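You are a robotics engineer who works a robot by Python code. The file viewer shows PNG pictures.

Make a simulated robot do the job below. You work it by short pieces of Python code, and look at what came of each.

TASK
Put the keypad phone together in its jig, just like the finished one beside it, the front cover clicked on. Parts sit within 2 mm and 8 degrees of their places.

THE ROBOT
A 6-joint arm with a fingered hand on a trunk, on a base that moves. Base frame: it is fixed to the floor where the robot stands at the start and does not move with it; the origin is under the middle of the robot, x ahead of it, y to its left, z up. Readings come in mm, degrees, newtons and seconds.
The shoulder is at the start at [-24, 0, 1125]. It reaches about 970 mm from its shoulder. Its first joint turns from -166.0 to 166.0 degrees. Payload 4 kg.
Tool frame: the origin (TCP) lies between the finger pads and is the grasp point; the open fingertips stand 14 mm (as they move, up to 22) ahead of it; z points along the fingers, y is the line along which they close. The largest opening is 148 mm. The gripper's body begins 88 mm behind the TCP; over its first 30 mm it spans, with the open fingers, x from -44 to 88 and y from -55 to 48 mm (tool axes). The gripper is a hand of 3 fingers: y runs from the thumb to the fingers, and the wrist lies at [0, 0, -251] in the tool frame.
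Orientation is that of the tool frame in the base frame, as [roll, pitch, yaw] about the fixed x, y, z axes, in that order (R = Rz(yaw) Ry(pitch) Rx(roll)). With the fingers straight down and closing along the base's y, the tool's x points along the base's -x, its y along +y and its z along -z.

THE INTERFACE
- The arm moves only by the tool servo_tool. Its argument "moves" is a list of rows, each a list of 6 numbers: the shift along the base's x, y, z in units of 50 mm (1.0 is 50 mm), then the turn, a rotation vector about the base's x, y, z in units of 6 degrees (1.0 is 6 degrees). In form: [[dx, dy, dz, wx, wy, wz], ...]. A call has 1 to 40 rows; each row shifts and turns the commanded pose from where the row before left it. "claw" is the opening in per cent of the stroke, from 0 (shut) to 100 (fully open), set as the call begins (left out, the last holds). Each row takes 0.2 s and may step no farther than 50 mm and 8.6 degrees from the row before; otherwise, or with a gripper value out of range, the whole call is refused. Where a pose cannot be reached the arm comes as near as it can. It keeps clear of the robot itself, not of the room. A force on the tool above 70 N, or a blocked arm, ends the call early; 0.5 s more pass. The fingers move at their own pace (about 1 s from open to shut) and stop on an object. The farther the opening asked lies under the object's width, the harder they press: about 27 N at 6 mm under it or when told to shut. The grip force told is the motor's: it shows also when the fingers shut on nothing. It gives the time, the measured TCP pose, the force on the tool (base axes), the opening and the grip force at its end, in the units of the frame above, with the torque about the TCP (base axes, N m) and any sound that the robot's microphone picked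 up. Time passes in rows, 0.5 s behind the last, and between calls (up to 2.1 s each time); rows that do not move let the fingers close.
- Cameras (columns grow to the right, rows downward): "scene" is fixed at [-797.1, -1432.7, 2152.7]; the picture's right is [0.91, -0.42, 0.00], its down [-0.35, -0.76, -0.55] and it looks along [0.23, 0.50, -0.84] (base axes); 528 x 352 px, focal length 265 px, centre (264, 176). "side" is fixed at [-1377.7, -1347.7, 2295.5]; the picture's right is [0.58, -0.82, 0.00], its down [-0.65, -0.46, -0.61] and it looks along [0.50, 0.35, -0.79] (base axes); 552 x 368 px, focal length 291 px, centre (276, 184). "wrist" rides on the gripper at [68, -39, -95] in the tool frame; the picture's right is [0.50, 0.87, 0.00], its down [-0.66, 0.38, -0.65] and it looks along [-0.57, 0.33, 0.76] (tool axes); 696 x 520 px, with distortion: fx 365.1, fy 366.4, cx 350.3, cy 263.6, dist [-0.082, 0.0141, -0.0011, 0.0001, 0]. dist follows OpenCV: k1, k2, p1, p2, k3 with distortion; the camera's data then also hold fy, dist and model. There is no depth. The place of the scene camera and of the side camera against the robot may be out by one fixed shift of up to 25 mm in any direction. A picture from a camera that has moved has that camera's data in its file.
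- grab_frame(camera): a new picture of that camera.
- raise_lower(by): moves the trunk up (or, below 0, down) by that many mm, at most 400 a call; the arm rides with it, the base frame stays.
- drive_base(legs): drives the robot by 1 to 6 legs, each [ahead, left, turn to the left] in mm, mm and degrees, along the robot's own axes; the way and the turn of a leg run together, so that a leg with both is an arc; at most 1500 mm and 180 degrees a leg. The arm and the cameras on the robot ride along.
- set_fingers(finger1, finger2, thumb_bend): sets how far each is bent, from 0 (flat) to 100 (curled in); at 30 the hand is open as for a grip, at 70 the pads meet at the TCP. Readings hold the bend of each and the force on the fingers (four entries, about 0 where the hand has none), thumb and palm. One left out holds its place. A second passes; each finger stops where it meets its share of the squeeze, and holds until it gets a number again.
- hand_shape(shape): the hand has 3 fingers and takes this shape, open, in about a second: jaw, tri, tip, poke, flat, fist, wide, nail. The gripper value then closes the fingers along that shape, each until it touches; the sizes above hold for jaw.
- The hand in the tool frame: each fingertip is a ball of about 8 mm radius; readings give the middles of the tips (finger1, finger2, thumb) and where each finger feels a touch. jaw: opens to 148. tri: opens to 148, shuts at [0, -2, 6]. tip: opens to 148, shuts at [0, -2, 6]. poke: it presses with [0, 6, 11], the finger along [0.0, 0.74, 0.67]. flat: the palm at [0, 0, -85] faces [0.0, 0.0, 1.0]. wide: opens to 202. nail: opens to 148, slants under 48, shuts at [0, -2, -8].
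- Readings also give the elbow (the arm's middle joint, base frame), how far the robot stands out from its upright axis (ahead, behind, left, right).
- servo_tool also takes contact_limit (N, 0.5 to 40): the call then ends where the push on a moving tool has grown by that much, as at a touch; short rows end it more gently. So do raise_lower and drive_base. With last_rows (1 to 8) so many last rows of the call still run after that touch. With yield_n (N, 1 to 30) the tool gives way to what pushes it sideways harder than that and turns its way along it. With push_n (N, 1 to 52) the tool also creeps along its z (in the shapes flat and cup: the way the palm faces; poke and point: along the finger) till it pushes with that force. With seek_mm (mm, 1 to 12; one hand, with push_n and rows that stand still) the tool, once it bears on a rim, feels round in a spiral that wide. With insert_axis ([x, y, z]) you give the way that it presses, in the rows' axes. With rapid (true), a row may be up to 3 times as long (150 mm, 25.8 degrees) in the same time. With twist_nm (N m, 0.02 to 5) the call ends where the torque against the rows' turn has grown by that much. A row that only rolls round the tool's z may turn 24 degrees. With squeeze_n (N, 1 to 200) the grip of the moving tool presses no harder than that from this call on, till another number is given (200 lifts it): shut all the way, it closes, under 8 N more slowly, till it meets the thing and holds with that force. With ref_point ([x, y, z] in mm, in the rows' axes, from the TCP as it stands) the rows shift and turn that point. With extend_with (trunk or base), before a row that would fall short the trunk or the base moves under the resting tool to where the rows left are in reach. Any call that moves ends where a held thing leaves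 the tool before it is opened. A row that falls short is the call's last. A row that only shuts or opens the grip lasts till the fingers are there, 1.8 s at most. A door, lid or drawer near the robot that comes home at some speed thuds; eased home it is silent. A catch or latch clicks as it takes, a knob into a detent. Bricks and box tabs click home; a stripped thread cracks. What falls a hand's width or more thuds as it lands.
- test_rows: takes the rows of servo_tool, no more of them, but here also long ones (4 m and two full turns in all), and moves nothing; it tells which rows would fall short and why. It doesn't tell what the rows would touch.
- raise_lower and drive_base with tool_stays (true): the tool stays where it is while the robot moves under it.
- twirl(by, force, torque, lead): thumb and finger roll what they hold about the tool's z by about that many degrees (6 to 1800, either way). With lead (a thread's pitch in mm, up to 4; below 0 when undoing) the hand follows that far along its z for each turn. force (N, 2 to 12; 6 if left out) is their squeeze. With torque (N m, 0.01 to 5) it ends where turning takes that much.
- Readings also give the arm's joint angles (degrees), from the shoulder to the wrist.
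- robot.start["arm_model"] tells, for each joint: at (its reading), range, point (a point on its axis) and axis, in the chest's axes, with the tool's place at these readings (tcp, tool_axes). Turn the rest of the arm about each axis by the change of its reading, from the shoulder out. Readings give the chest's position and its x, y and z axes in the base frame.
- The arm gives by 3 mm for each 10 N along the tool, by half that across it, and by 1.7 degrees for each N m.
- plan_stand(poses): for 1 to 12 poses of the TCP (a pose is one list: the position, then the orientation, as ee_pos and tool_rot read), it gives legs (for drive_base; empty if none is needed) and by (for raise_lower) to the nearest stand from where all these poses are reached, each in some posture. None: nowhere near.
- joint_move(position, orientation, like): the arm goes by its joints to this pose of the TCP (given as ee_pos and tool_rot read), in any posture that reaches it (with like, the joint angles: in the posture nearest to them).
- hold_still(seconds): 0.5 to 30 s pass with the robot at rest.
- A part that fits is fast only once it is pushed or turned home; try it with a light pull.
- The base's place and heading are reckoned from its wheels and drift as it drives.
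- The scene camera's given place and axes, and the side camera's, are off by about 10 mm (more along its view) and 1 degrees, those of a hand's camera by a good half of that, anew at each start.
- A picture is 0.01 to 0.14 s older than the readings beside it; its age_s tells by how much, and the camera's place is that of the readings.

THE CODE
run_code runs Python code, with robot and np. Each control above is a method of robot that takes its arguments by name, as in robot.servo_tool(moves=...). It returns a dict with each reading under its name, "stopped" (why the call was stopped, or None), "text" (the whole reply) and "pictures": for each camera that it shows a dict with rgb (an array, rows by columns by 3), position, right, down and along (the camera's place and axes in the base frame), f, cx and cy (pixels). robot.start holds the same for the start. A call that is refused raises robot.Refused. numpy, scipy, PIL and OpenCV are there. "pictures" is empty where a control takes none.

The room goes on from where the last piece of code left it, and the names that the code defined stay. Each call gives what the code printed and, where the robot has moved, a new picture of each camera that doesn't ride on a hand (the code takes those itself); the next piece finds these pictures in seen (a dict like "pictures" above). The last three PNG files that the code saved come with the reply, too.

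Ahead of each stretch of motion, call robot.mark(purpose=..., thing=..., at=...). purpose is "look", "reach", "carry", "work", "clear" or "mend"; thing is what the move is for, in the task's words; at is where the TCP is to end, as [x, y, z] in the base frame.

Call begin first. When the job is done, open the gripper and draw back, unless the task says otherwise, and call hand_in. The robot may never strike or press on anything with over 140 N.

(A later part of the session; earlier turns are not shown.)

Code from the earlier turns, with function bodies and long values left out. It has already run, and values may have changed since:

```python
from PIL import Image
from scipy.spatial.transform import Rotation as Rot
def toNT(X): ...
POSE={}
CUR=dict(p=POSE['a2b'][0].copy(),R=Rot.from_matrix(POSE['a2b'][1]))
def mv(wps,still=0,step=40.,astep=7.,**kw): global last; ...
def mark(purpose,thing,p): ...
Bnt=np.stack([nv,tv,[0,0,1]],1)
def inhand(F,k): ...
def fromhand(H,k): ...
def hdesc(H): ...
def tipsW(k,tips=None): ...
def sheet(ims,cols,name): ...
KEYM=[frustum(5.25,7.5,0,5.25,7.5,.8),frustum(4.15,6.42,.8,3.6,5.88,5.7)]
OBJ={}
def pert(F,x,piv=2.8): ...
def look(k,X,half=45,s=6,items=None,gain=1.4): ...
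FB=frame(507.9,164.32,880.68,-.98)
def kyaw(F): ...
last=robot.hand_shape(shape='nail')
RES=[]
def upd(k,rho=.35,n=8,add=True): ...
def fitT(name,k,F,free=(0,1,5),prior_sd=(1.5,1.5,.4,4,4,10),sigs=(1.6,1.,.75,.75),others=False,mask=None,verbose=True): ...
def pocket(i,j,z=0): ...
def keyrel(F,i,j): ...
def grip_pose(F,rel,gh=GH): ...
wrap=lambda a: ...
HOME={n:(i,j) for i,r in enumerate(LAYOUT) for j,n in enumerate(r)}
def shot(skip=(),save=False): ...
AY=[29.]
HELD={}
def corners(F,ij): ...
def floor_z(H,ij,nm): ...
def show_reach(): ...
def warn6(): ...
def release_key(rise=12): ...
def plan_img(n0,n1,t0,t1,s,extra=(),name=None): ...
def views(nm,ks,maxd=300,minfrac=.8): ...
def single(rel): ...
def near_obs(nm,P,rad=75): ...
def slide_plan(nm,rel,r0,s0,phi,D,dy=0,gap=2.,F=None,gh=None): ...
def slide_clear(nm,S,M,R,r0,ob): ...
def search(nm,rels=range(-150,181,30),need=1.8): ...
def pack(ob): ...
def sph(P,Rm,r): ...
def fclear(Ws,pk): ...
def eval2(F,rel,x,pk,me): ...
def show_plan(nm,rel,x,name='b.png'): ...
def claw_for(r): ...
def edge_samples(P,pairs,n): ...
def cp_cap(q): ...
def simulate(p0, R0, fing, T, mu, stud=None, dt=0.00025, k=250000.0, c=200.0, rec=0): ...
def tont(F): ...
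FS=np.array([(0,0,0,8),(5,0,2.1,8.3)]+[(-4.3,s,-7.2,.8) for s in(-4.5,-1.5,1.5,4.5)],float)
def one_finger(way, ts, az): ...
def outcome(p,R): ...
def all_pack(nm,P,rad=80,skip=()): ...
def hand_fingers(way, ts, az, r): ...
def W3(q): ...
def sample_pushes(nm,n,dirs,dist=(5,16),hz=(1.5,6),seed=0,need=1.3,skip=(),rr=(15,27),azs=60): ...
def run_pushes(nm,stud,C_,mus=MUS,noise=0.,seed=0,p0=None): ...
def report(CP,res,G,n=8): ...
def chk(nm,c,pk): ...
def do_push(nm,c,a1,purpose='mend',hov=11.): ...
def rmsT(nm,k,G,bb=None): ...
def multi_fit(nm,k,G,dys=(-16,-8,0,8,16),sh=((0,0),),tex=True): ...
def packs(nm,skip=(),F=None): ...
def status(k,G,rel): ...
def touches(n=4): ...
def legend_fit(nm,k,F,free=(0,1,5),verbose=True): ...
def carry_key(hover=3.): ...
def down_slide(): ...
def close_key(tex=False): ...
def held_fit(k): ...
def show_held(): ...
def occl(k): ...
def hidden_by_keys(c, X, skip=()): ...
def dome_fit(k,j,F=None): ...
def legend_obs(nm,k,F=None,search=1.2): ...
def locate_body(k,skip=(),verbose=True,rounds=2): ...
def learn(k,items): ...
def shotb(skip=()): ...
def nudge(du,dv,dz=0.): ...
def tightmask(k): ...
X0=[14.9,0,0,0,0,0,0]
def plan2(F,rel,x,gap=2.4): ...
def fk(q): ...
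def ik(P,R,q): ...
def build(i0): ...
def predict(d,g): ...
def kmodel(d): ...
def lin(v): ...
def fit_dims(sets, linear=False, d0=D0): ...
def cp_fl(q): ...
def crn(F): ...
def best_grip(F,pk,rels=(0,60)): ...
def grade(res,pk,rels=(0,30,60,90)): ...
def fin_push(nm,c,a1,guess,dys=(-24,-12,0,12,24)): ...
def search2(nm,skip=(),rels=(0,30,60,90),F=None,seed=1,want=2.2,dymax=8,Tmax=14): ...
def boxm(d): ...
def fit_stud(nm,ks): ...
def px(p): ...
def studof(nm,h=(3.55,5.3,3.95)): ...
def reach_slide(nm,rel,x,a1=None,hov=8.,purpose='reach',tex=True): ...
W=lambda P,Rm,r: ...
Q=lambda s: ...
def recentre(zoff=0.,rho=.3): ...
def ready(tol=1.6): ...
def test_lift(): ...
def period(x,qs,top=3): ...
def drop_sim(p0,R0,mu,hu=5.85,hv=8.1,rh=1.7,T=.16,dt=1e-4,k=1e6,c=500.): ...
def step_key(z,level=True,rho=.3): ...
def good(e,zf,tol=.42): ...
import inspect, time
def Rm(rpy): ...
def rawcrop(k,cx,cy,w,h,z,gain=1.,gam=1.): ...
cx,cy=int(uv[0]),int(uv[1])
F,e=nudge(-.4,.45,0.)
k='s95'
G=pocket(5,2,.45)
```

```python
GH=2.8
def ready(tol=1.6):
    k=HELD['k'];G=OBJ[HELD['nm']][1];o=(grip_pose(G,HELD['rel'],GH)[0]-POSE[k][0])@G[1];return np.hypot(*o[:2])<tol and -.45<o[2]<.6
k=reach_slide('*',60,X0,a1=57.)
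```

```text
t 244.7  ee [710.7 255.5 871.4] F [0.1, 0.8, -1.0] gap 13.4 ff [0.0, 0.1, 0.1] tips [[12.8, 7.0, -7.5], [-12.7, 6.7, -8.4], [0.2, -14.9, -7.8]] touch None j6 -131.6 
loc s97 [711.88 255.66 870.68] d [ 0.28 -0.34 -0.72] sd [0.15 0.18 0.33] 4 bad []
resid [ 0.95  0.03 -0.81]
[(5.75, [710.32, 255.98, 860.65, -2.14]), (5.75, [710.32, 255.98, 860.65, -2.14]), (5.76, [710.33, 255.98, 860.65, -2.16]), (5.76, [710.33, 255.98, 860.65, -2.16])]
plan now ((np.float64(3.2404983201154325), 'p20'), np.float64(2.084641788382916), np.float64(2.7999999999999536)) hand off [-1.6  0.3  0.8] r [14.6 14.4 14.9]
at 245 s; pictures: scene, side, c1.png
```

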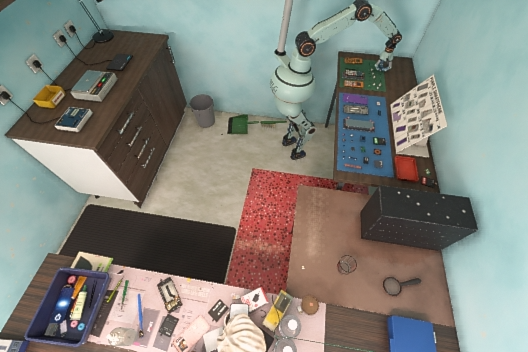

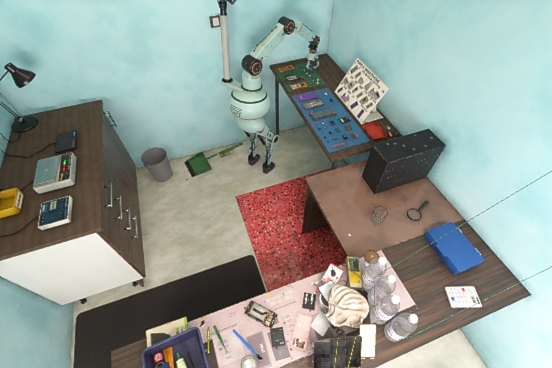

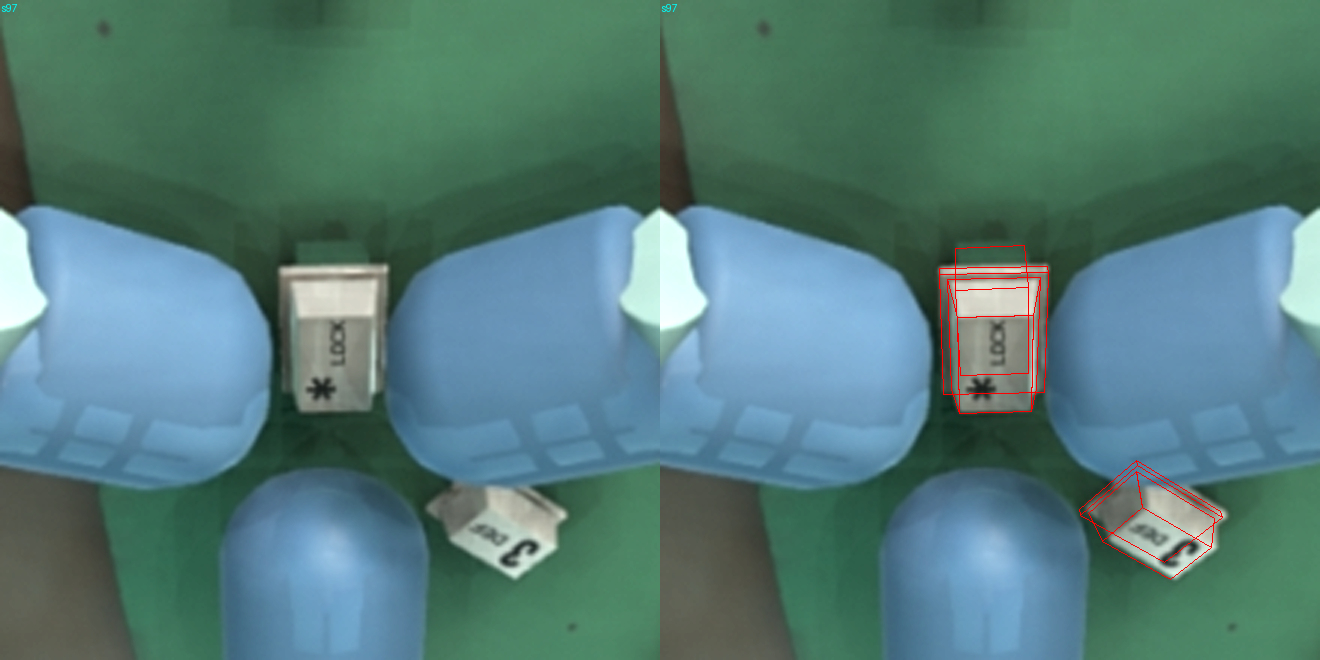

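```python
down_slide()
print(ready())
```

```text
t 245.7  ee [710.7 256.  864.5] F [0.6, -0.5, -0.2] gap 13.4 ff [0.1, 0.0, 0.0] tips [[12.8, 7.0, -7.5], [-12.7, 6.7, -8.4], [0.2, -14.9, -7.8]] touch None j6 -132.5 
loc s98 [712.09 256.42 864.24] d [-0.01  0.51  0.28] sd [0.14 0.19 0.26] 5 bad []
resid [1.76 0.46 0.44]
[(5.46, [710.49, 255.94, 860.65, -1.57]), (5.46, [710.5, 255.94, 860.65, -1.56]), (5.46, [710.5, 255.94, 860.65, -1.54])]
tips in key frame [[-11.0, -6.9, 11.1], [2.4, 14.9, 12.0], [14.3, -7.3, 11.3]] height 3.59 rel 59.1 hand tilt [-0.2 -0.1]
closing clearance (np.float64(3.9372331602312185), 'p20') centre off (key frame) [-1.6 -0.5 -0.8]
False
at 246 s; pictures: scene, side, c1.png
```

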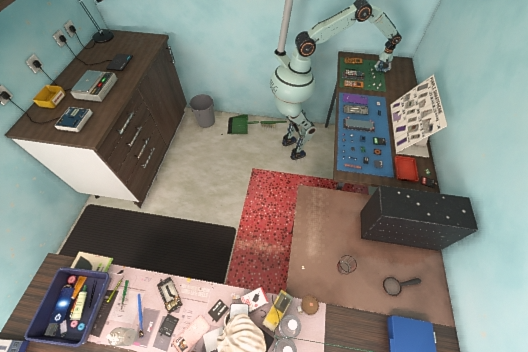

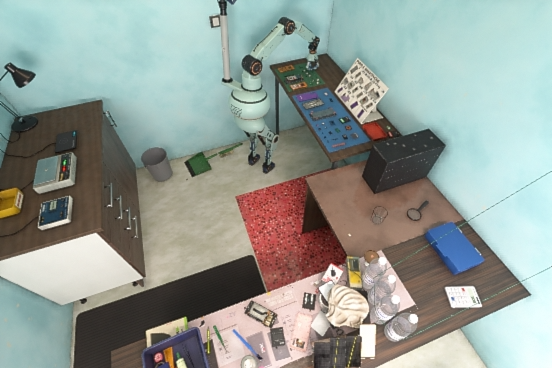

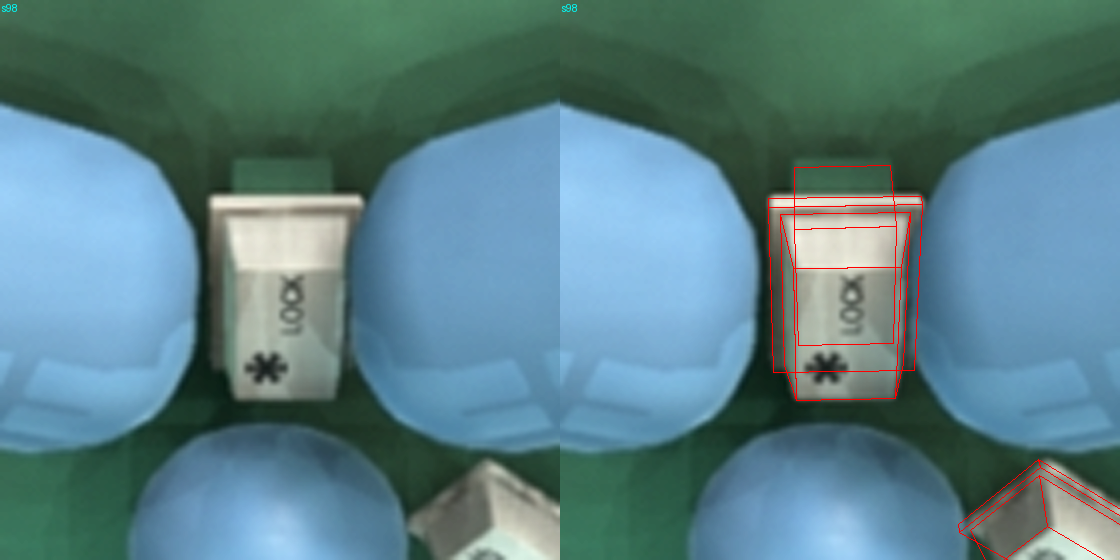

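```python
print(toNT(OBJ['p20'][1][0]).round(2),kyaw(OBJ['p20'][1]))
recentre(-.1)
print(ready())
```

```text
[710.4 256.4 852.4] -0.9653429081826886
delta [-0.7 -0.4 -0.5]
t 246.2  ee [710.4 256.6 864.2] F [-0.5, -0.7, 0.3] gap 13.4 ff [0.1, 0.0, 0.0] tips [[12.8, 7.0, -7.5], [-12.7, 6.7, -8.4], [0.2, -14.9, -7.8]] touch None j6 -133.3 
loc s99 [711.18 256.47 864.18] d [-0.2  -0.44 -0.41] sd [0.15 0.2  0.27] 5 bad []
resid [1.23 0.85 0.77]
[(4.92, [710.48, 255.86, 860.65, -2.05])]
tips in key frame [[-11.7, -7.0, 11.1], [1.2, 15.0, 11.9], [13.6, -6.9, 11.3]] height 3.53 rel 60.3 hand tilt [-0.3 -0. ]
closing clearance (np.float64(4.092419354434044), 'p20') centre off (key frame) [-0.7 -0.6 -0.7]
False
at 246 s; pictures: scene, side, c1.png
```

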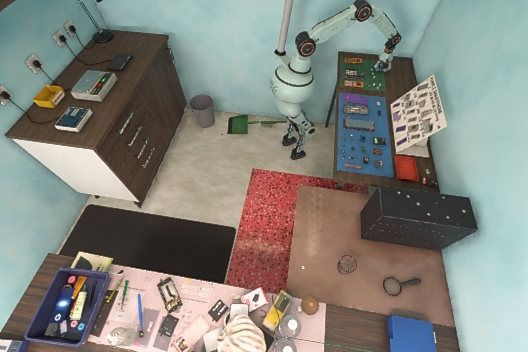

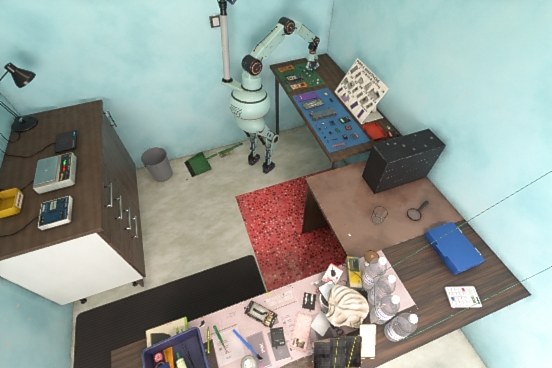

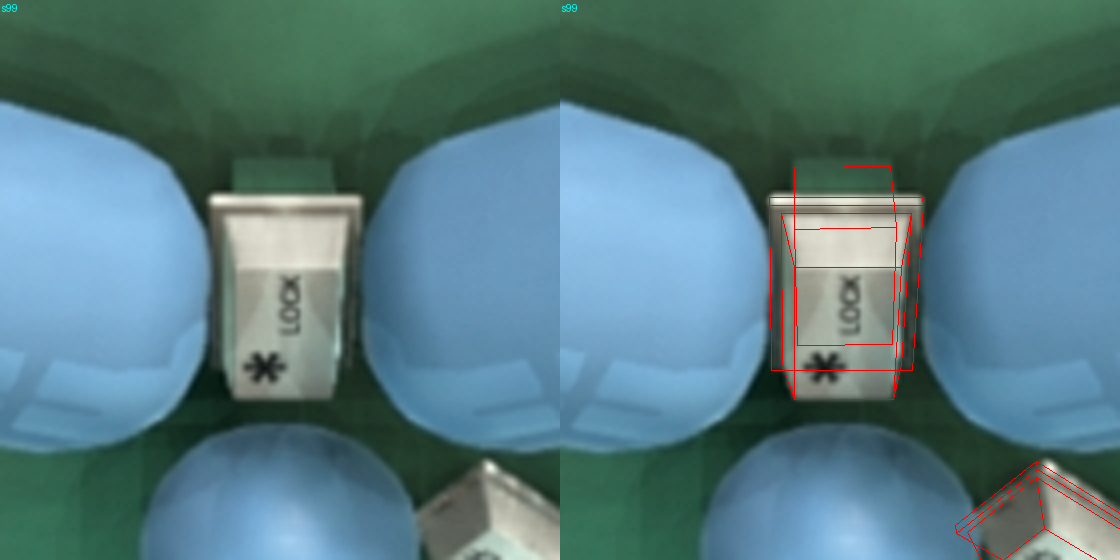

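```python
def tweak(dn,dt,dz):
    nm,rel=HELD['nm'],HELD['rel'];G=OBJ[nm][1]
    mv([(CUR['p']+Bnt@[dn,dt,dz],CUR['R'],3)],still=1)
    if last['stopped']: RES[:]=[]
    k=shot([nm]);upd(k);HELD['k']=k;G=multi_fit(nm,k,G,dys=(0,));status(k,G,rel)
tweak(-.3,-.3,-1.)
print(ready())
```

```text
t 246.9  ee [709.9 255.5 863.5] F [0.5, 0.3, -0.1] gap 13.4 ff [0.1, 0.1, 0.0] tips [[12.8, 7.0, -7.5], [-12.7, 6.7, -8.4], [0.2, -14.9, -7.8]] touch None j6 -133.4 
loc s100 [710.85 255.74 863.99] d [ 0.02 -0.33  1.05] sd [0.14 0.2  0.28] 5 bad []
resid [0.88 0.46 1.42]
[(5.04, [710.4, 255.9, 860.65, -2.31])]
tips in key frame [[-11.9, -7.9, 10.9], [0.9, 14.2, 11.7], [13.4, -7.6, 11.1]] height 3.34 rel 60.7 hand tilt [-0.2 -0.1]
closing clearance (np.float64(3.689811624585383), 'p20') centre off (key frame) [-0.5  0.1 -0.5]
False
at 247 s; pictures: scene, side, c1.png
```

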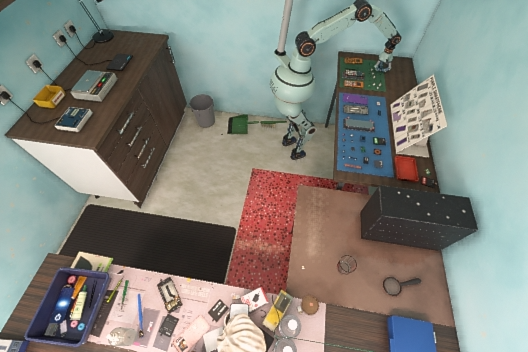

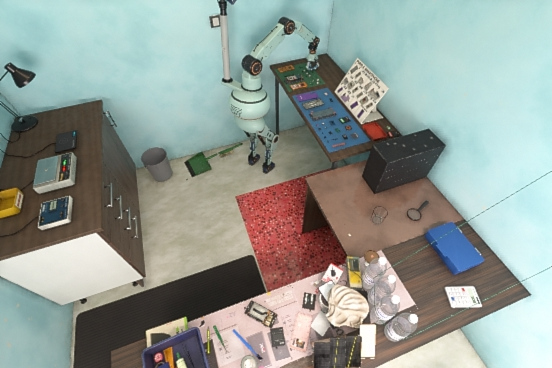

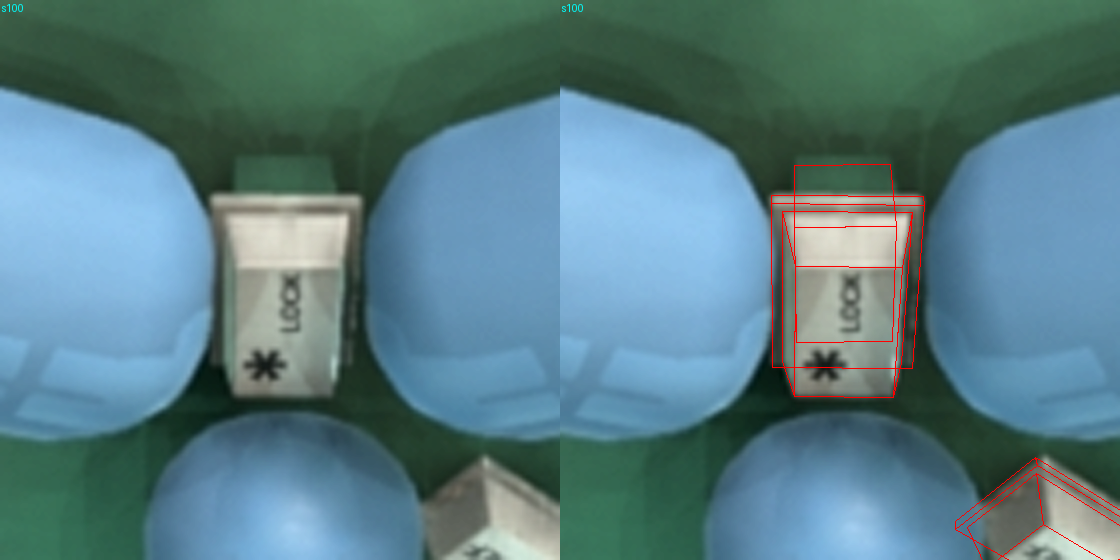

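```python
tweak(-.1,0.,-.7)
print(ready())
```

```text
t 247.4  ee [710.5 255.3 863.6] F [-0.2, -1.0, 0.1] gap 13.4 ff [0.0, 0.1, 0.0] tips [[12.8, 7.0, -7.5], [-12.7, 6.7, -8.4], [0.2, -14.9, -7.8]] touch None j6 -133.4 
loc s101 [710.97 255.82 862.91] d [ 0.21 -0.24 -0.38] sd [0.15 0.2  0.27] 5 bad []
resid [0.84 0.45 0.9 ]
[(5.31, [710.5, 255.86, 860.65, -2.49])]
tips in key frame [[-11.8, -7.8, 9.8], [0.9, 14.3, 10.6], [13.4, -7.4, 10.0]] height 2.26 rel 60.9 hand tilt [-0.3 -0.1]
closing clearance (np.float64(2.671129111011063), 'p20') centre off (key frame) [-0.5  0.   0.5]
True
at 247 s; pictures: scene, side, c1.png
```

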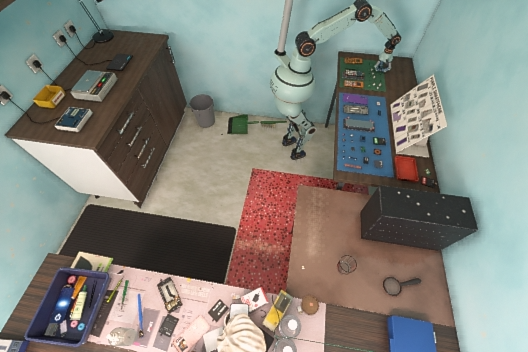

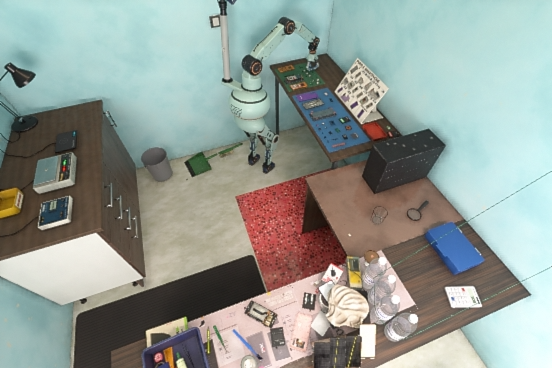

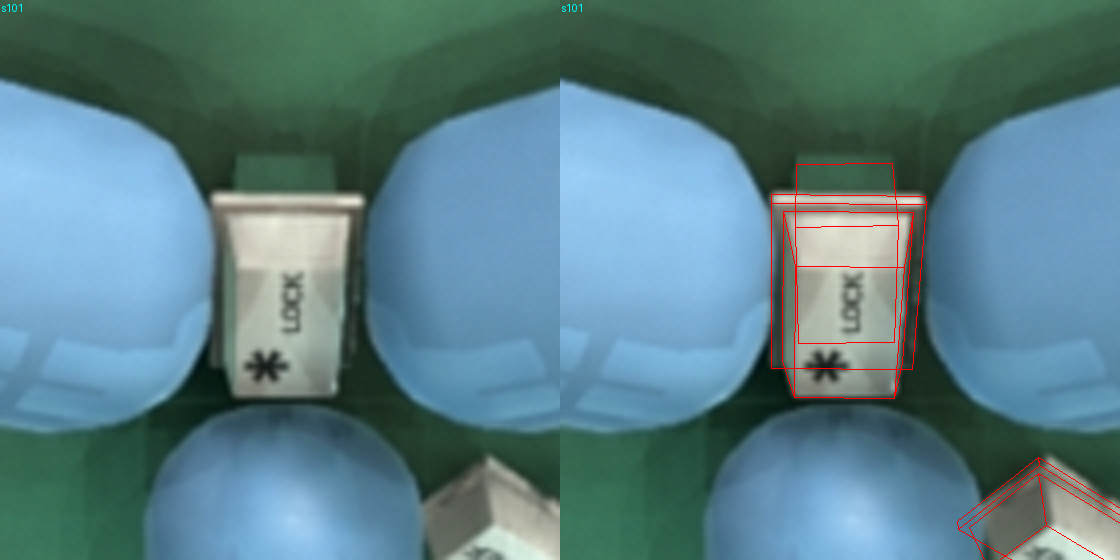

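```python
close_key()
def qv(): H=HELD['H'];a=H[0][0]*.866-H[0][1]*.5;return round(a,2),round(a+.86*H[0][2],2)
print('along,q',qv())
```

```text
t 248.8  ee [710.4 255.3 864. ] F [0.08, -0.05, 0.5] gap 6.3 ff [2.0, 1.9, 1.6] tips [[9.4, 5.7, -8.3], [-9.9, 5.1, -7.8], [0.3, -10.9, -7.4]] touch [[8.1, 0.9, 0.1], [-4.0, 4.7, -0.6], [4.0, -5.6, -0.2]] j6 -133.4 
loc s102 [711.02 255.85 863.26] d [ 0.35 -0.24 -0.37] sd [0.18 0.22 0.32] 4 bad []
resid [0.68 0.31 1.05]
[(4.84, [0.5, 0.65, 2.62, -60.34]), (5.11, [-0.39, -0.82, 2.61, -60.11]), (5.12, [-0.36, -0.77, 2.61, -60.09])]
legend s102 [0.46, 0.64, 2.62, -60.92, -0.26, -0.25] rms 0.063 n 880 sd [0.  0.  0.2]
legend s102 [0.46, 0.64, 2.62, -60.92, -0.26, -0.25] rms 0.062 n 887 sd [0.  0.  0.2]
r [11.  11.1 10.9]
touch z [[-0.4, -0.4], [-1.6, -0.7], [0.7, -0.2]] mean [[7.4, 1.0, -0.4], [-4.0, 5.2, -1.2], [3.8, -6.1, 0.2]] ff [1.9 1.4 1.5] gap 6.9 None
along,q (np.float64(0.08), np.float64(2.33))
at 250 s; pictures: scene, side, c1.png
```

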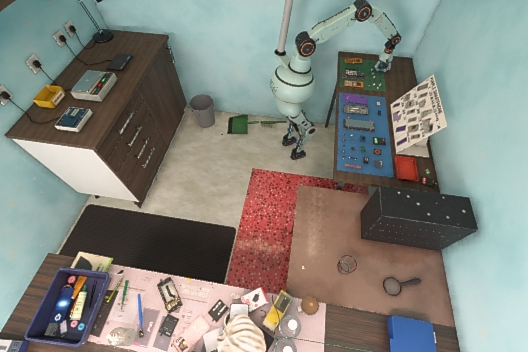

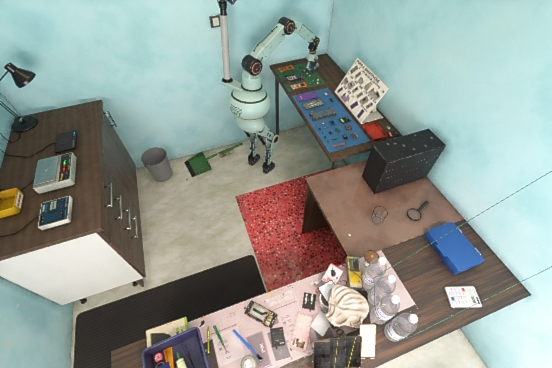

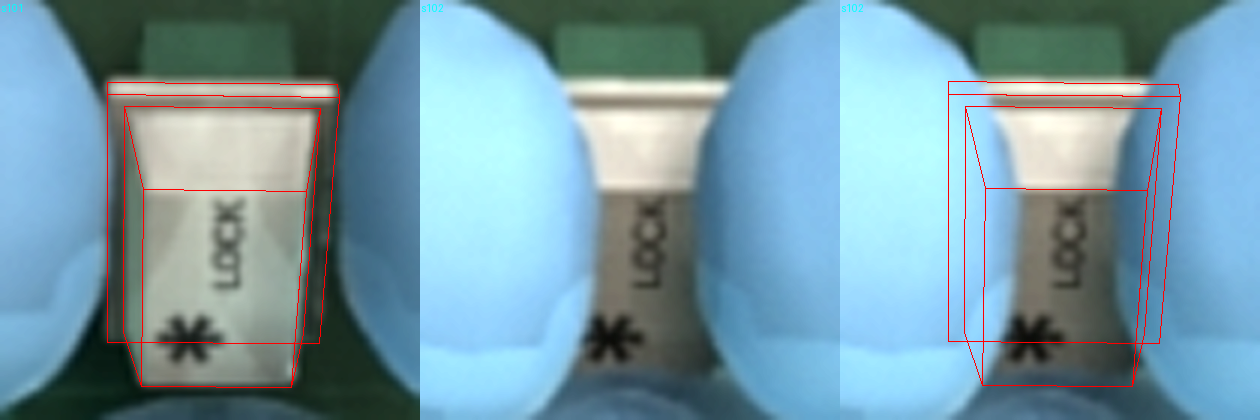

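```python
HELD['a1']=59.
k=carry_key(3);HELD['r0']=len(RES)-1;print(last['stopped'],AY,qv())
```

```text
t 253.9  ee [451.4 182.5 887.5] F [0.1, 0.3, 0.3] gap 7.6 ff [1.1, 1.0, 0.9] tips [[9.4, 6.1, -8.7], [-9.8, 4.4, -8.3], [0.3, -10.9, -7.4]] touch [[7.5, 0.2, -0.5], [-5.9, 1.9, -1.7], [3.5, -5.1, -1.7]] j6 -138.1 
body loc s103 [452.43, 181.99, 886.94] moved [0.02, 0.02, -0.08] rot [0.01, 0.03, 0.01] sd [0.05, 0.03, 0.11] J22:0.2 J32:0.2 J42:0.1 J51:0.1 END:0.6 BACK:0.4 2:0.1 TORCH:0.6 8:0.4 #:0.3
resid [-1.1  -0.28 -0.94]
WARNING moved in hand [1.42, 1.93, 2.62, -37.44, -0.21, -0.23]
key vs pocket [-2.95, -0.58, 3.65, 23.41, 0.13, -0.01] in hand [1.42, 1.93, 2.62, -37.44, -0.21, -0.23]
floor 3.5
None [np.float64(59.94489559446873)] (np.float64(0.26), np.float64(2.52))
at 254 s; pictures: scene, side, c1.png
```

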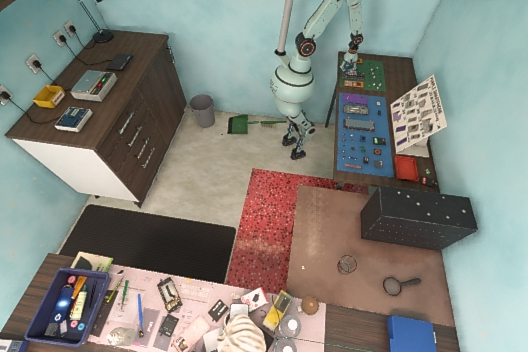

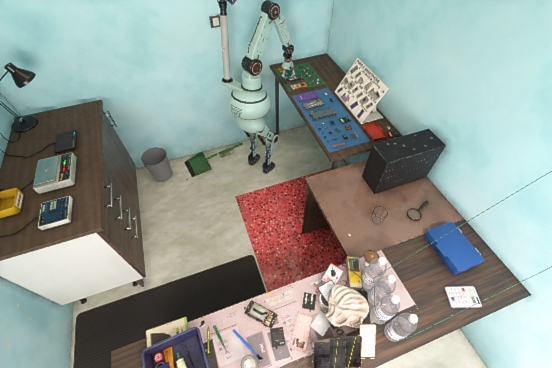

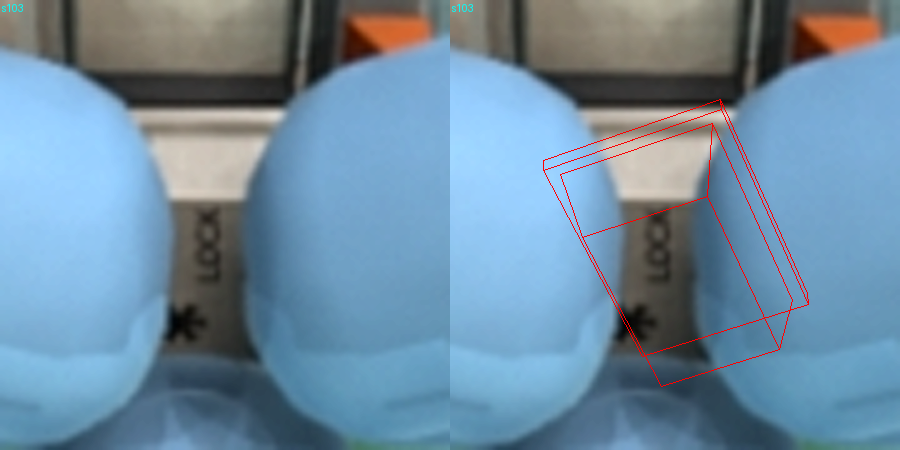

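```python
k='s103';F=fromhand(HELD['H'],k)
Rz=Rot.from_euler('z',-60.6,degrees=True).as_matrix()
H102=(np.array([.46,.64,2.62]),np.diag([-1,1,-1])@Rot.from_euler('zxy',[-60.6,-.26,-.25],degrees=True).as_matrix());print(hdesc(H102))
for dz in (0,.5,1,1.5):
    F1=legend_fit('*',k,fromhand((H102[0]+[0,0,dz],H102[1]),k),free=(0,2))
Image.fromarray(np.hstack([rawcrop('s102',cx,cy,25,40,11,1.1,.8),rawcrop('s103',cx,cy,25,40,11,1.,.8)])).save('c1.png')
```

```text
[0.46, 0.64, 2.62, -60.6, -0.26, -0.25]
legend s103 [0.81, 1.24, 2.58, -60.6, -0.26, -0.25] rms 0.088 n 579 sd [0.  0.1]
legend s103 [0.47, 0.66, 3.82, -60.6, -0.26, -0.25] rms 0.07 n 620 sd [0. 0.]
legend s103 [0.48, 0.67, 3.82, -60.6, -0.26, -0.25] rms 0.069 n 654 sd [0. 0.]
legend s103 [0.49, 0.69, 3.82, -60.6, -0.26, -0.25] rms 0.071 n 683 sd [0. 0.]
at 254 s; pictures: c1.png
```

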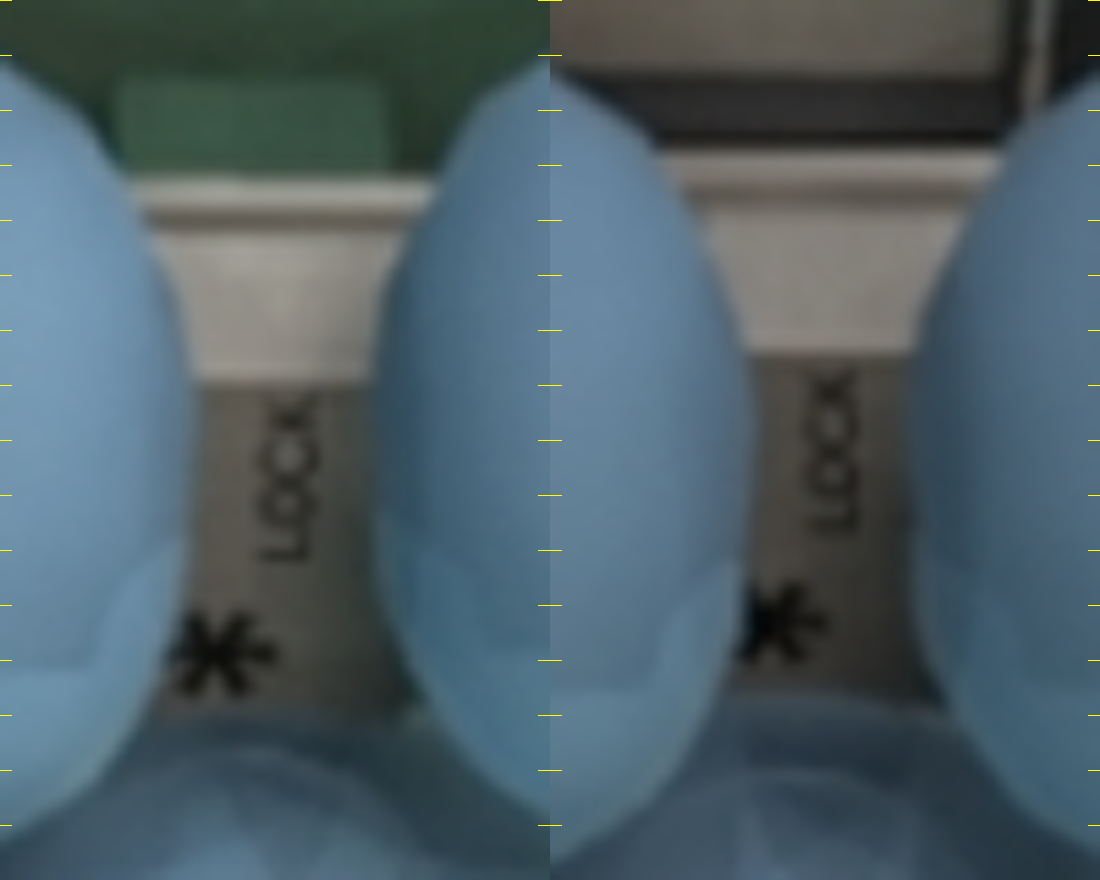

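```python
F1=legend_fit('*',k,fromhand((np.array([.48,.67,3.8]),H102[1]),k),free=(0,1));HELD['H']=inhand(F1,k);print(keyrel(F1,*HOME['*']).round(2),floor_z(HELD['H'],HOME['*'],'*'))
def held_fit(k):
    nm=HELD['nm'];H=HELD['H'];c=[]
    def rms_(F):
        import io,contextlib
        b=io.StringIO()
        with contextlib.redirect_stdout(b): G=legend_fit(nm,k,F,free=(0,1))
        return float(b.getvalue().split('rms')[1].split()[0]),G
    for dz in (0,.6,1.2): c.append(rms_(fromhand((H[0]+[0,0,dz],H[1]),k)))
    G=min(c,key=lambda q:q[0])[1];h=inhand(G,k)[0]
    # shifts along the line of sight count as sag in the nails
    d=h-H[0];al=d[0]*.866-d[1]*.5;sag=d[2]+al/.86
    z=H[0][2]+(sag if sag>.15 else 0)
    h2=h.copy();h2[2]=z;h2[:2]-=(z-h[2])*.86*np.array([.866,-.5])
    r,F=rms_(fromhand((h2,H[1]),k));F2=legend_fit(nm,k,F,verbose=False)
    if abs(wrap(kyaw(F2)-kyaw(F)))>2.5: print('WARNING turned?',hdesc(inhand(F2,k)))
    if sag>.15: print('WARNING sag',round(sag,2))
    HELD['H']=inhand(F,k);HELD['kl']=k;e=keyrel(F,*HOME[nm]);HELD['e']=e
    print('key vs pocket',e.round(2).tolist(),'in hand',hdesc(HELD['H']),'rms',r,'touch',last.get('touch') is not None);return F,e
F,e=held_fit(k)
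```

```text
legend s103 [0.49, 0.66, 3.8, -60.6, -0.26, -0.25] rms 0.07 n 665 sd [0. 0.]
[-1.4 -0.4  2.5  0.2  0.1 -0.1] 2.3
WARNING turned? [0.51, 0.7, 3.8, -57.18, -0.25, -0.25]
key vs pocket [-1.4, -0.38, 2.47, 0.25, 0.12, -0.06] in hand [0.49, 0.66, 3.8, -60.6, -0.26, -0.25] rms 0.07 touch True
at 254 s; pictures: none, as the robot has not moved
```

```python
F,e=step_key(2.7);print(last['stopped'],good(e,2.5))
```

```text
delta [ 1.1  0.3 -0. ]
t 254.6 STOP stopped in row 2: the held thing left the tool; the commanded pose is now the measured one ee [451.4 182.5 887.6] F [-0.6, 0.3, -0.3] gap 5.0 ff [0.1, 0.0, 0.0] tips [[7.6, 4.2, -9.5], [-7.6, 3.9, -8.8], [-0.2, -9.5, -7.5]] touch None j6 -138.1 
body loc s104 [452.42, 182.01, 887.06] moved [-0.02, -0.01, -0.01] rot [0.0, 0.03, 0.03] sd [0.05, 0.03, 0.11] J22:0.2 J32:0.1 J42:0.2 J51:0.2 END:0.4 BACK:0.3 2:0.1 TORCH:0.3 8:0.2 #:0.2
resid [0. 0. 0.]
code132:12: RuntimeWarning: Mean of empty slice.
  if verbose: print('legend',k,hdesc(inhand(G,k)),'rms',np.sqrt((s.fun**2).mean()).round(3),'n',ok.sum(),'sd',(np.sqrt(np.diag(np.linalg.pinv(s.jac.T@s.jac))*(s.fun**2).mean()*6)).round(2))
numpy/_core/_methods.py:144: RuntimeWarning: invalid value encountered in scalar divide
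  ret = ret.dtype.type(ret / rcount)
key vs pocket [-1.41, -0.37, 2.59, 0.28, 0.11, -0.09] in hand [0.49, 0.66, 3.8, -60.6, -0.26, -0.25] rms nan touch False
stopped in row 2: the held thing left the tool; the commanded pose is now the measured one False
at 255 s; pictures: scene, side
```

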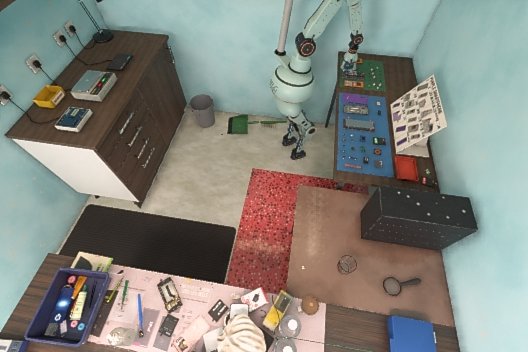

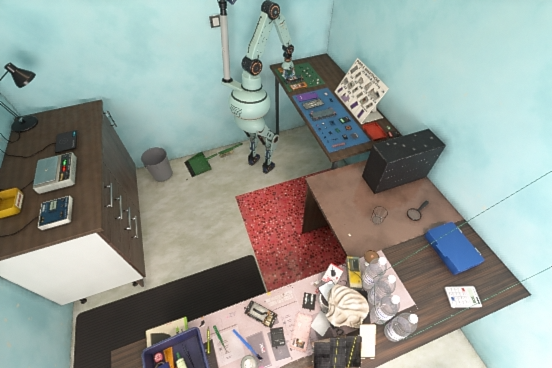

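```python
mark('mend','* key',CUR['p'])
mv([],still=2,claw=9.5)
k=shotb(['*']);upd(k);G=pocket(5,0,.45)
sheet([look('s104',G[0],40,5,items=[],gain=1.4),look(k,G[0],40,5,items=[],gain=1.4),look(k,G[0],40,5,items=[(KEYM,G)],gain=1.4)],3,'c1.png')
```

```text
t 255.3  ee [451.5 182.4 887.5] F [0.12, 0.01, -0.08] gap 13.8 ff [0.0, 0.1, 0.1] tips [[13.3, 7.0, -8.5], [-13.0, 6.6, -8.6], [-0.6, -14.5, -8.7]] touch None j6 -138.1 
body loc s105 [452.47, 181.97, 887.02] moved [-0.02, -0.0, -0.02] rot [0.01, 0.01, 0.04] sd [0.05, 0.03, 0.11] J22:0.2 J32:0.1 J42:0.2 J51:0.2 END:0.3 BACK:0.3 TORCH:0.2 8:0.2 #:0.2
resid [ 0.03 -0.02 -0.02]
at 255 s; pictures: scene, side, c1.png
```

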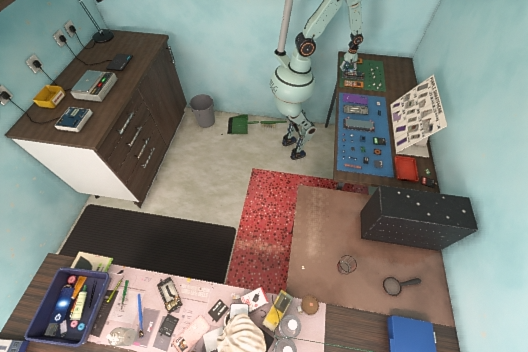

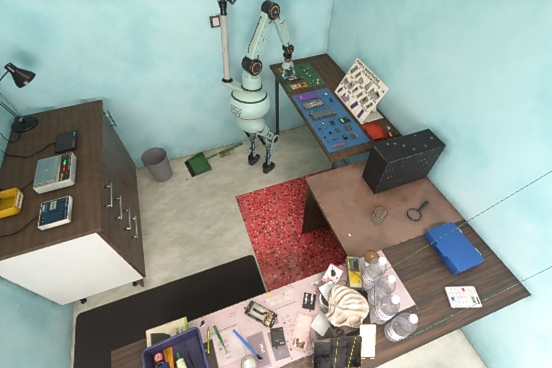

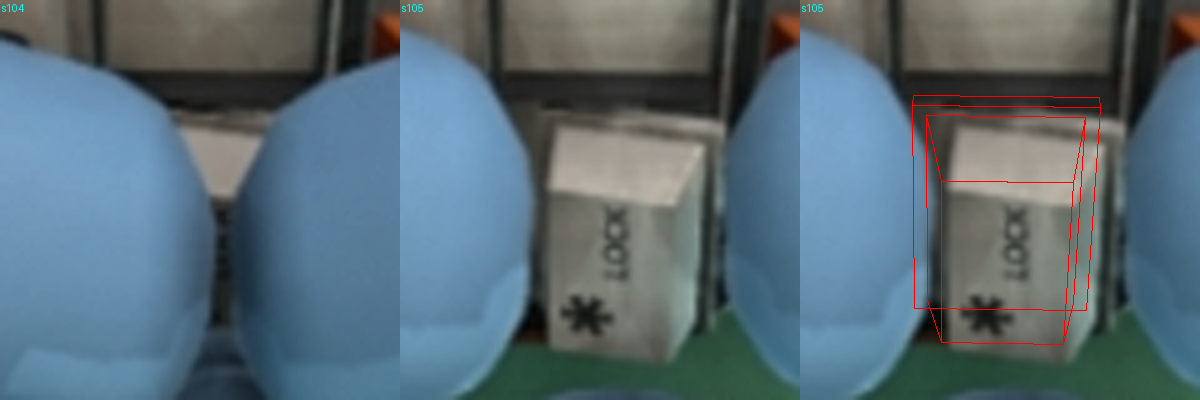

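```python
k='s105';G=pert(pocket(5,0,1.5),np.r_[-1,0,0,0,13,0])
for i in range(2): G=fitT('*',k,G,free=range(6),prior_sd=(2,2,.5,8,8,8),sigs=(2.5,1.6,1,.75),others=True,verbose=False)
print(keyrel(G,5,0).round(2));OBJ['*']=(KEYM,G);print(corners(G,5,0) if True else '')
sheet([look(k,G[0],35,7,items=[],gain=1.6),look(k,G[0],35,7,items=[(KEYM,G)],gain=1.6)],2,'c1.png')
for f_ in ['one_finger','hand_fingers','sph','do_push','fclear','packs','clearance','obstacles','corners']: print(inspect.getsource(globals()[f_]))
print(KEYM)
```

```text
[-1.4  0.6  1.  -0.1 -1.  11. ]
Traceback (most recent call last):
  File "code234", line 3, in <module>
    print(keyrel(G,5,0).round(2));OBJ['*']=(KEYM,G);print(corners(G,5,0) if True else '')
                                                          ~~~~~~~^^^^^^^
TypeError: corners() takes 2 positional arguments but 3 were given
at 255 s; pictures: none, as the robot has not moved
```

```python
sheet([look(k,G[0],35,7,items=[],gain=1.6),look(k,G[0],35,7,items=[(KEYM,G)],gain=1.6)],2,'c1.png')
print(corners(G,(5,0)))
```

```text
        else: out.append((n,F,np.array([0,0,3.95]),np.array([3.6,5.35,3.95])))
    return out

[[-6.62, -6.89, 2.13], [-6.65, 8.11, 1.87], [3.78, -6.91, 0.1], [3.76, 8.09, -0.16]]
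at 255 s; pictures: c1.png
```

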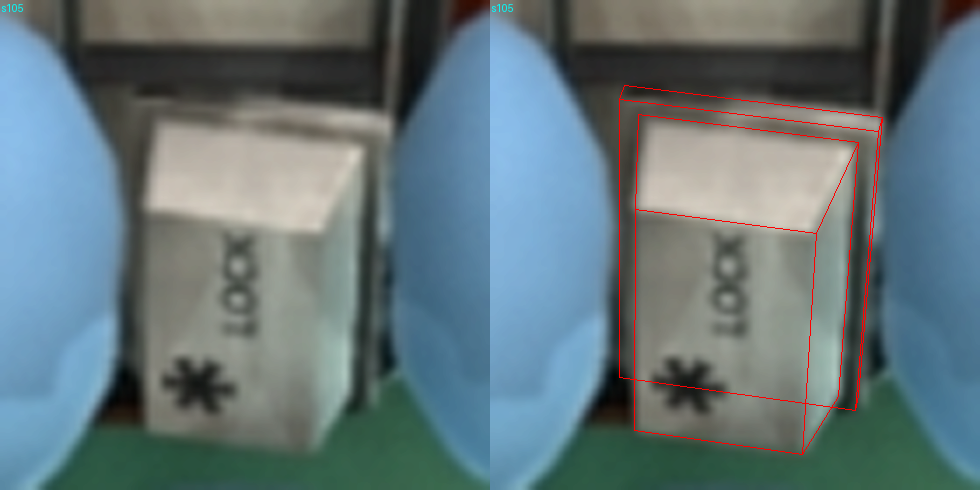

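```python
print(FS.round(2));print(robot.start['arm_model'][-1] if isinstance(robot.start['arm_model'],list) else robot.start['arm_model'])
G=pert(pocket(5,0,1.4),np.r_[-.9,0.1,0,0,11,0]);G=fitT('*',k,G,free=(0,1,3,4,5),prior_sd=(2,2,.5,8,8,8),sigs=(1.6,1,.75),others=True,verbose=False);print(keyrel(G,5,0).round(2),corners(G,(5,0)));OBJ['*']=(KEYM,G)
top_=G[0]+np.array([[a,b,5.7] for a in(-3.6,3.6) for b in (-5.9,5.9)])@G[1].T;print(((top_-pocket(5,0)[0])@FB[1]).round(2))
tw=tipsW(k);print(((tw-pocket(5,0)[0])@FB[1]).round(2),((POSE[k][0]-pocket(5,0)[0])@FB[1]).round(2))
```

```text
[[ 0.   0.   0.   8. ]
 [ 5.   0.   2.1  8.3]
 [-4.3 -4.5 -7.2  0.8]
 [-4.3 -1.5 -7.2  0.8]
 [-4.3  1.5 -7.2  0.8]
 [-4.3  4.5 -7.2  0.8]]
{'at': [-25.1, -5.42, 0.0, 117.77, -3.69, 60.8, -63.29], 'range': [[-164.0, 164.0], [-84.0, 118.0], [0.0, 0.0], [2.0, 147.0], [-164.0, 164.0], [-115.0, 115.0], [-172.0, 172.0]], 'point': [[30.0, 0.0, -167.5], [30.0, 0.0, 0.0], [20.4, -4.5, 111.8], [32.2, 1.0, 376.3], [138.0, 50.6, 369.4], [334.8, 142.8, 280.0], [344.1, 142.8, 210.7]], 'axis': [[0.0, 0.0, -1.0], [-0.4242, 0.9056, 0.0], [0.0, 0.0, 0.0], [-0.4242, 0.9056, 0.0], [0.8375, 0.3923, -0.3803], [-0.4455, 0.8933, -0.0595], [0.1324, 0.0, -0.9912]], 'slides': [False, False, False, False, False, False, False], 'tcp': [368.0, 142.8, 31.6], 'tool_axes': [[-0.9912, 0.0, -0.1324], [0.0, 1.0, 0.0], [0.1324, 0.0, -0.9912]]}
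[-1.4  0.2  1.4 -0.2 -1.3 10.8] [[-6.6, -7.27, 2.62], [-6.6, 7.72, 2.27], [3.81, -7.32, 0.63], [3.81, 7.68, 0.28]]
[[-3.9 -5.5  7.9]
 [-3.9  6.2  7.6]
 [ 3.2 -5.6  6.5]
 [ 3.2  6.2  6.2]]
[[-13.1  -8.5  14.9]
 [  0.1  14.3  14.9]
 [ 12.5  -6.8  15. ]] [-0.5 -0.3  6.3]
at 255 s; pictures: none, as the robot has not moved
```

```python
P0=pocket(5,0)[0];B=lambda u,v,z:P0+FB[1]@[u,v,z]
mark('mend','* key',B(12.8,7.7,6.8))
R=CUR['R'];off=CUR['p']-POSE['s105'][0]
mv([(B(-.5,-.3,10.2),R,4),(B(10.3,7.7,10.2),R,7),(B(10.3,7.7,8.6),R,2)])
mv([(B(10.3,7.7,6.7),R,1.)],still=1,contact_limit=1.5)
if last['stopped']: RES[:]=[]
k=shotb(['*']);upd(k);print(((POSE[k][0]-P0)@FB[1]).round(2),((tipsW(k)-P0)@FB[1]).round(1))
sheet([look(k,P0,60,4,items=[],gain=1.6),look(k,P0,60,4,items=[(KEYM,G)],gain=1.6)],2,'c1.png')
```

```text
t 256.4  ee [464.2 189.8 887.6] F [0.2, -0.4, 0.3] gap 14.0 ff [0.0, 0.1, 0.1] tips [[13.3, 7.0, -8.5], [-13.0, 6.6, -8.6], [-0.6, -14.5, -8.7]] touch None j6 -136.8 
t 257.2  ee [463.1 190.4 886.3] F [-0.1, -0.1, -0.2] gap 14.0 ff [0.3, 0.0, 0.1] tips [[13.3, 7.0, -8.5], [-13.0, 6.6, -8.6], [-0.6, -14.5, -8.7]] touch [[13.7, 9.1, -0.3], None, None] j6 -136.7 
body loc s106 [463.99, 190.45, 887.62] moved [-0.06, -0.04, 0.06] rot [0.06, 0.01, 0.12] sd [0.03, 0.02, 0.09] J22:0.1 J32:0.1 J42:0.1 J51:0.1 END:0.2 7:0.2 BACK:0.1 2:0.3 TORCH:0.1 8:0.1 5:0.3 #:0.0
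resid [0.38 0.44 0.16]
[10.8  8.4  6.9] [[-1.7  0.2 15.5]
 [11.5 22.9 15.6]
 [23.9  1.8 15.6]]
at 257 s; pictures: scene, side, c1.png
```

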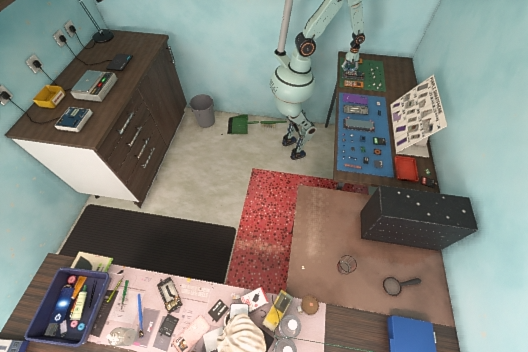

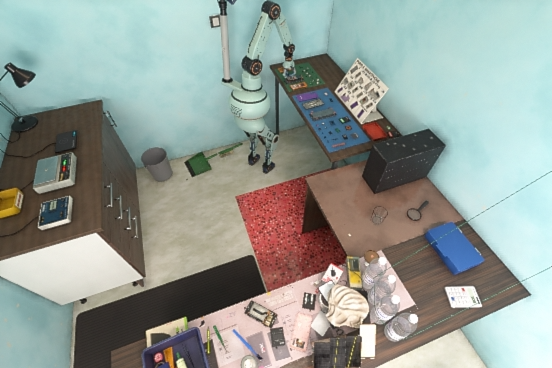

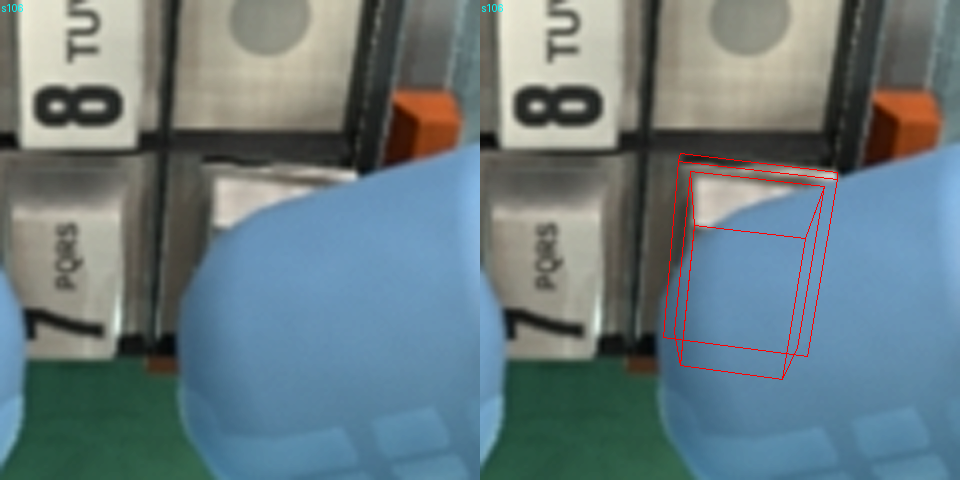

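```python
c0=CUR['p'].copy()
mv([(c0+FB[1]@[.6,0,-.5],R,1.),(c0+FB[1]@[2.3,0,-.7],R,.9)],still=1,contact_limit=4)
if last['stopped']: RES[:]=[]
k=shotb(['*']);upd(k);print(((POSE[k][0]-P0)@FB[1]).round(2))
sheet([look(k,P0,60,4,items=[],gain=1.6),look(k,P0,60,4,items=[(KEYM,pocket(5,0,.45))],gain=1.6)],2,'c1.png')
```

```text
t 258.2  ee [465.  189.3 888.1] F [0.0, -0.4, -0.8] gap 14.0 ff [0.1, 0.1, 0.1] tips [[13.3, 7.0, -8.5], [-13.0, 6.6, -8.6], [-0.6, -14.5, -8.7]] touch None j6 -137.0 
body loc s107 [465.54, 189.68, 887.27] moved [-0.1, -0.04, 0.09] rot [0.02, -0.04, 0.12] sd [0.03, 0.02, 0.08] J22:0.1 J32:0.1 J42:0.1 J51:0.1 END:0.1 7:0.2 BACK:0.1 2:0.2 TORCH:0.0 8:0.1 5:0.1 #:0.1
resid [-0.28 -0.22  0.37]
[12.4  7.6  6.6]
at 258 s; pictures: scene, side, c1.png
```

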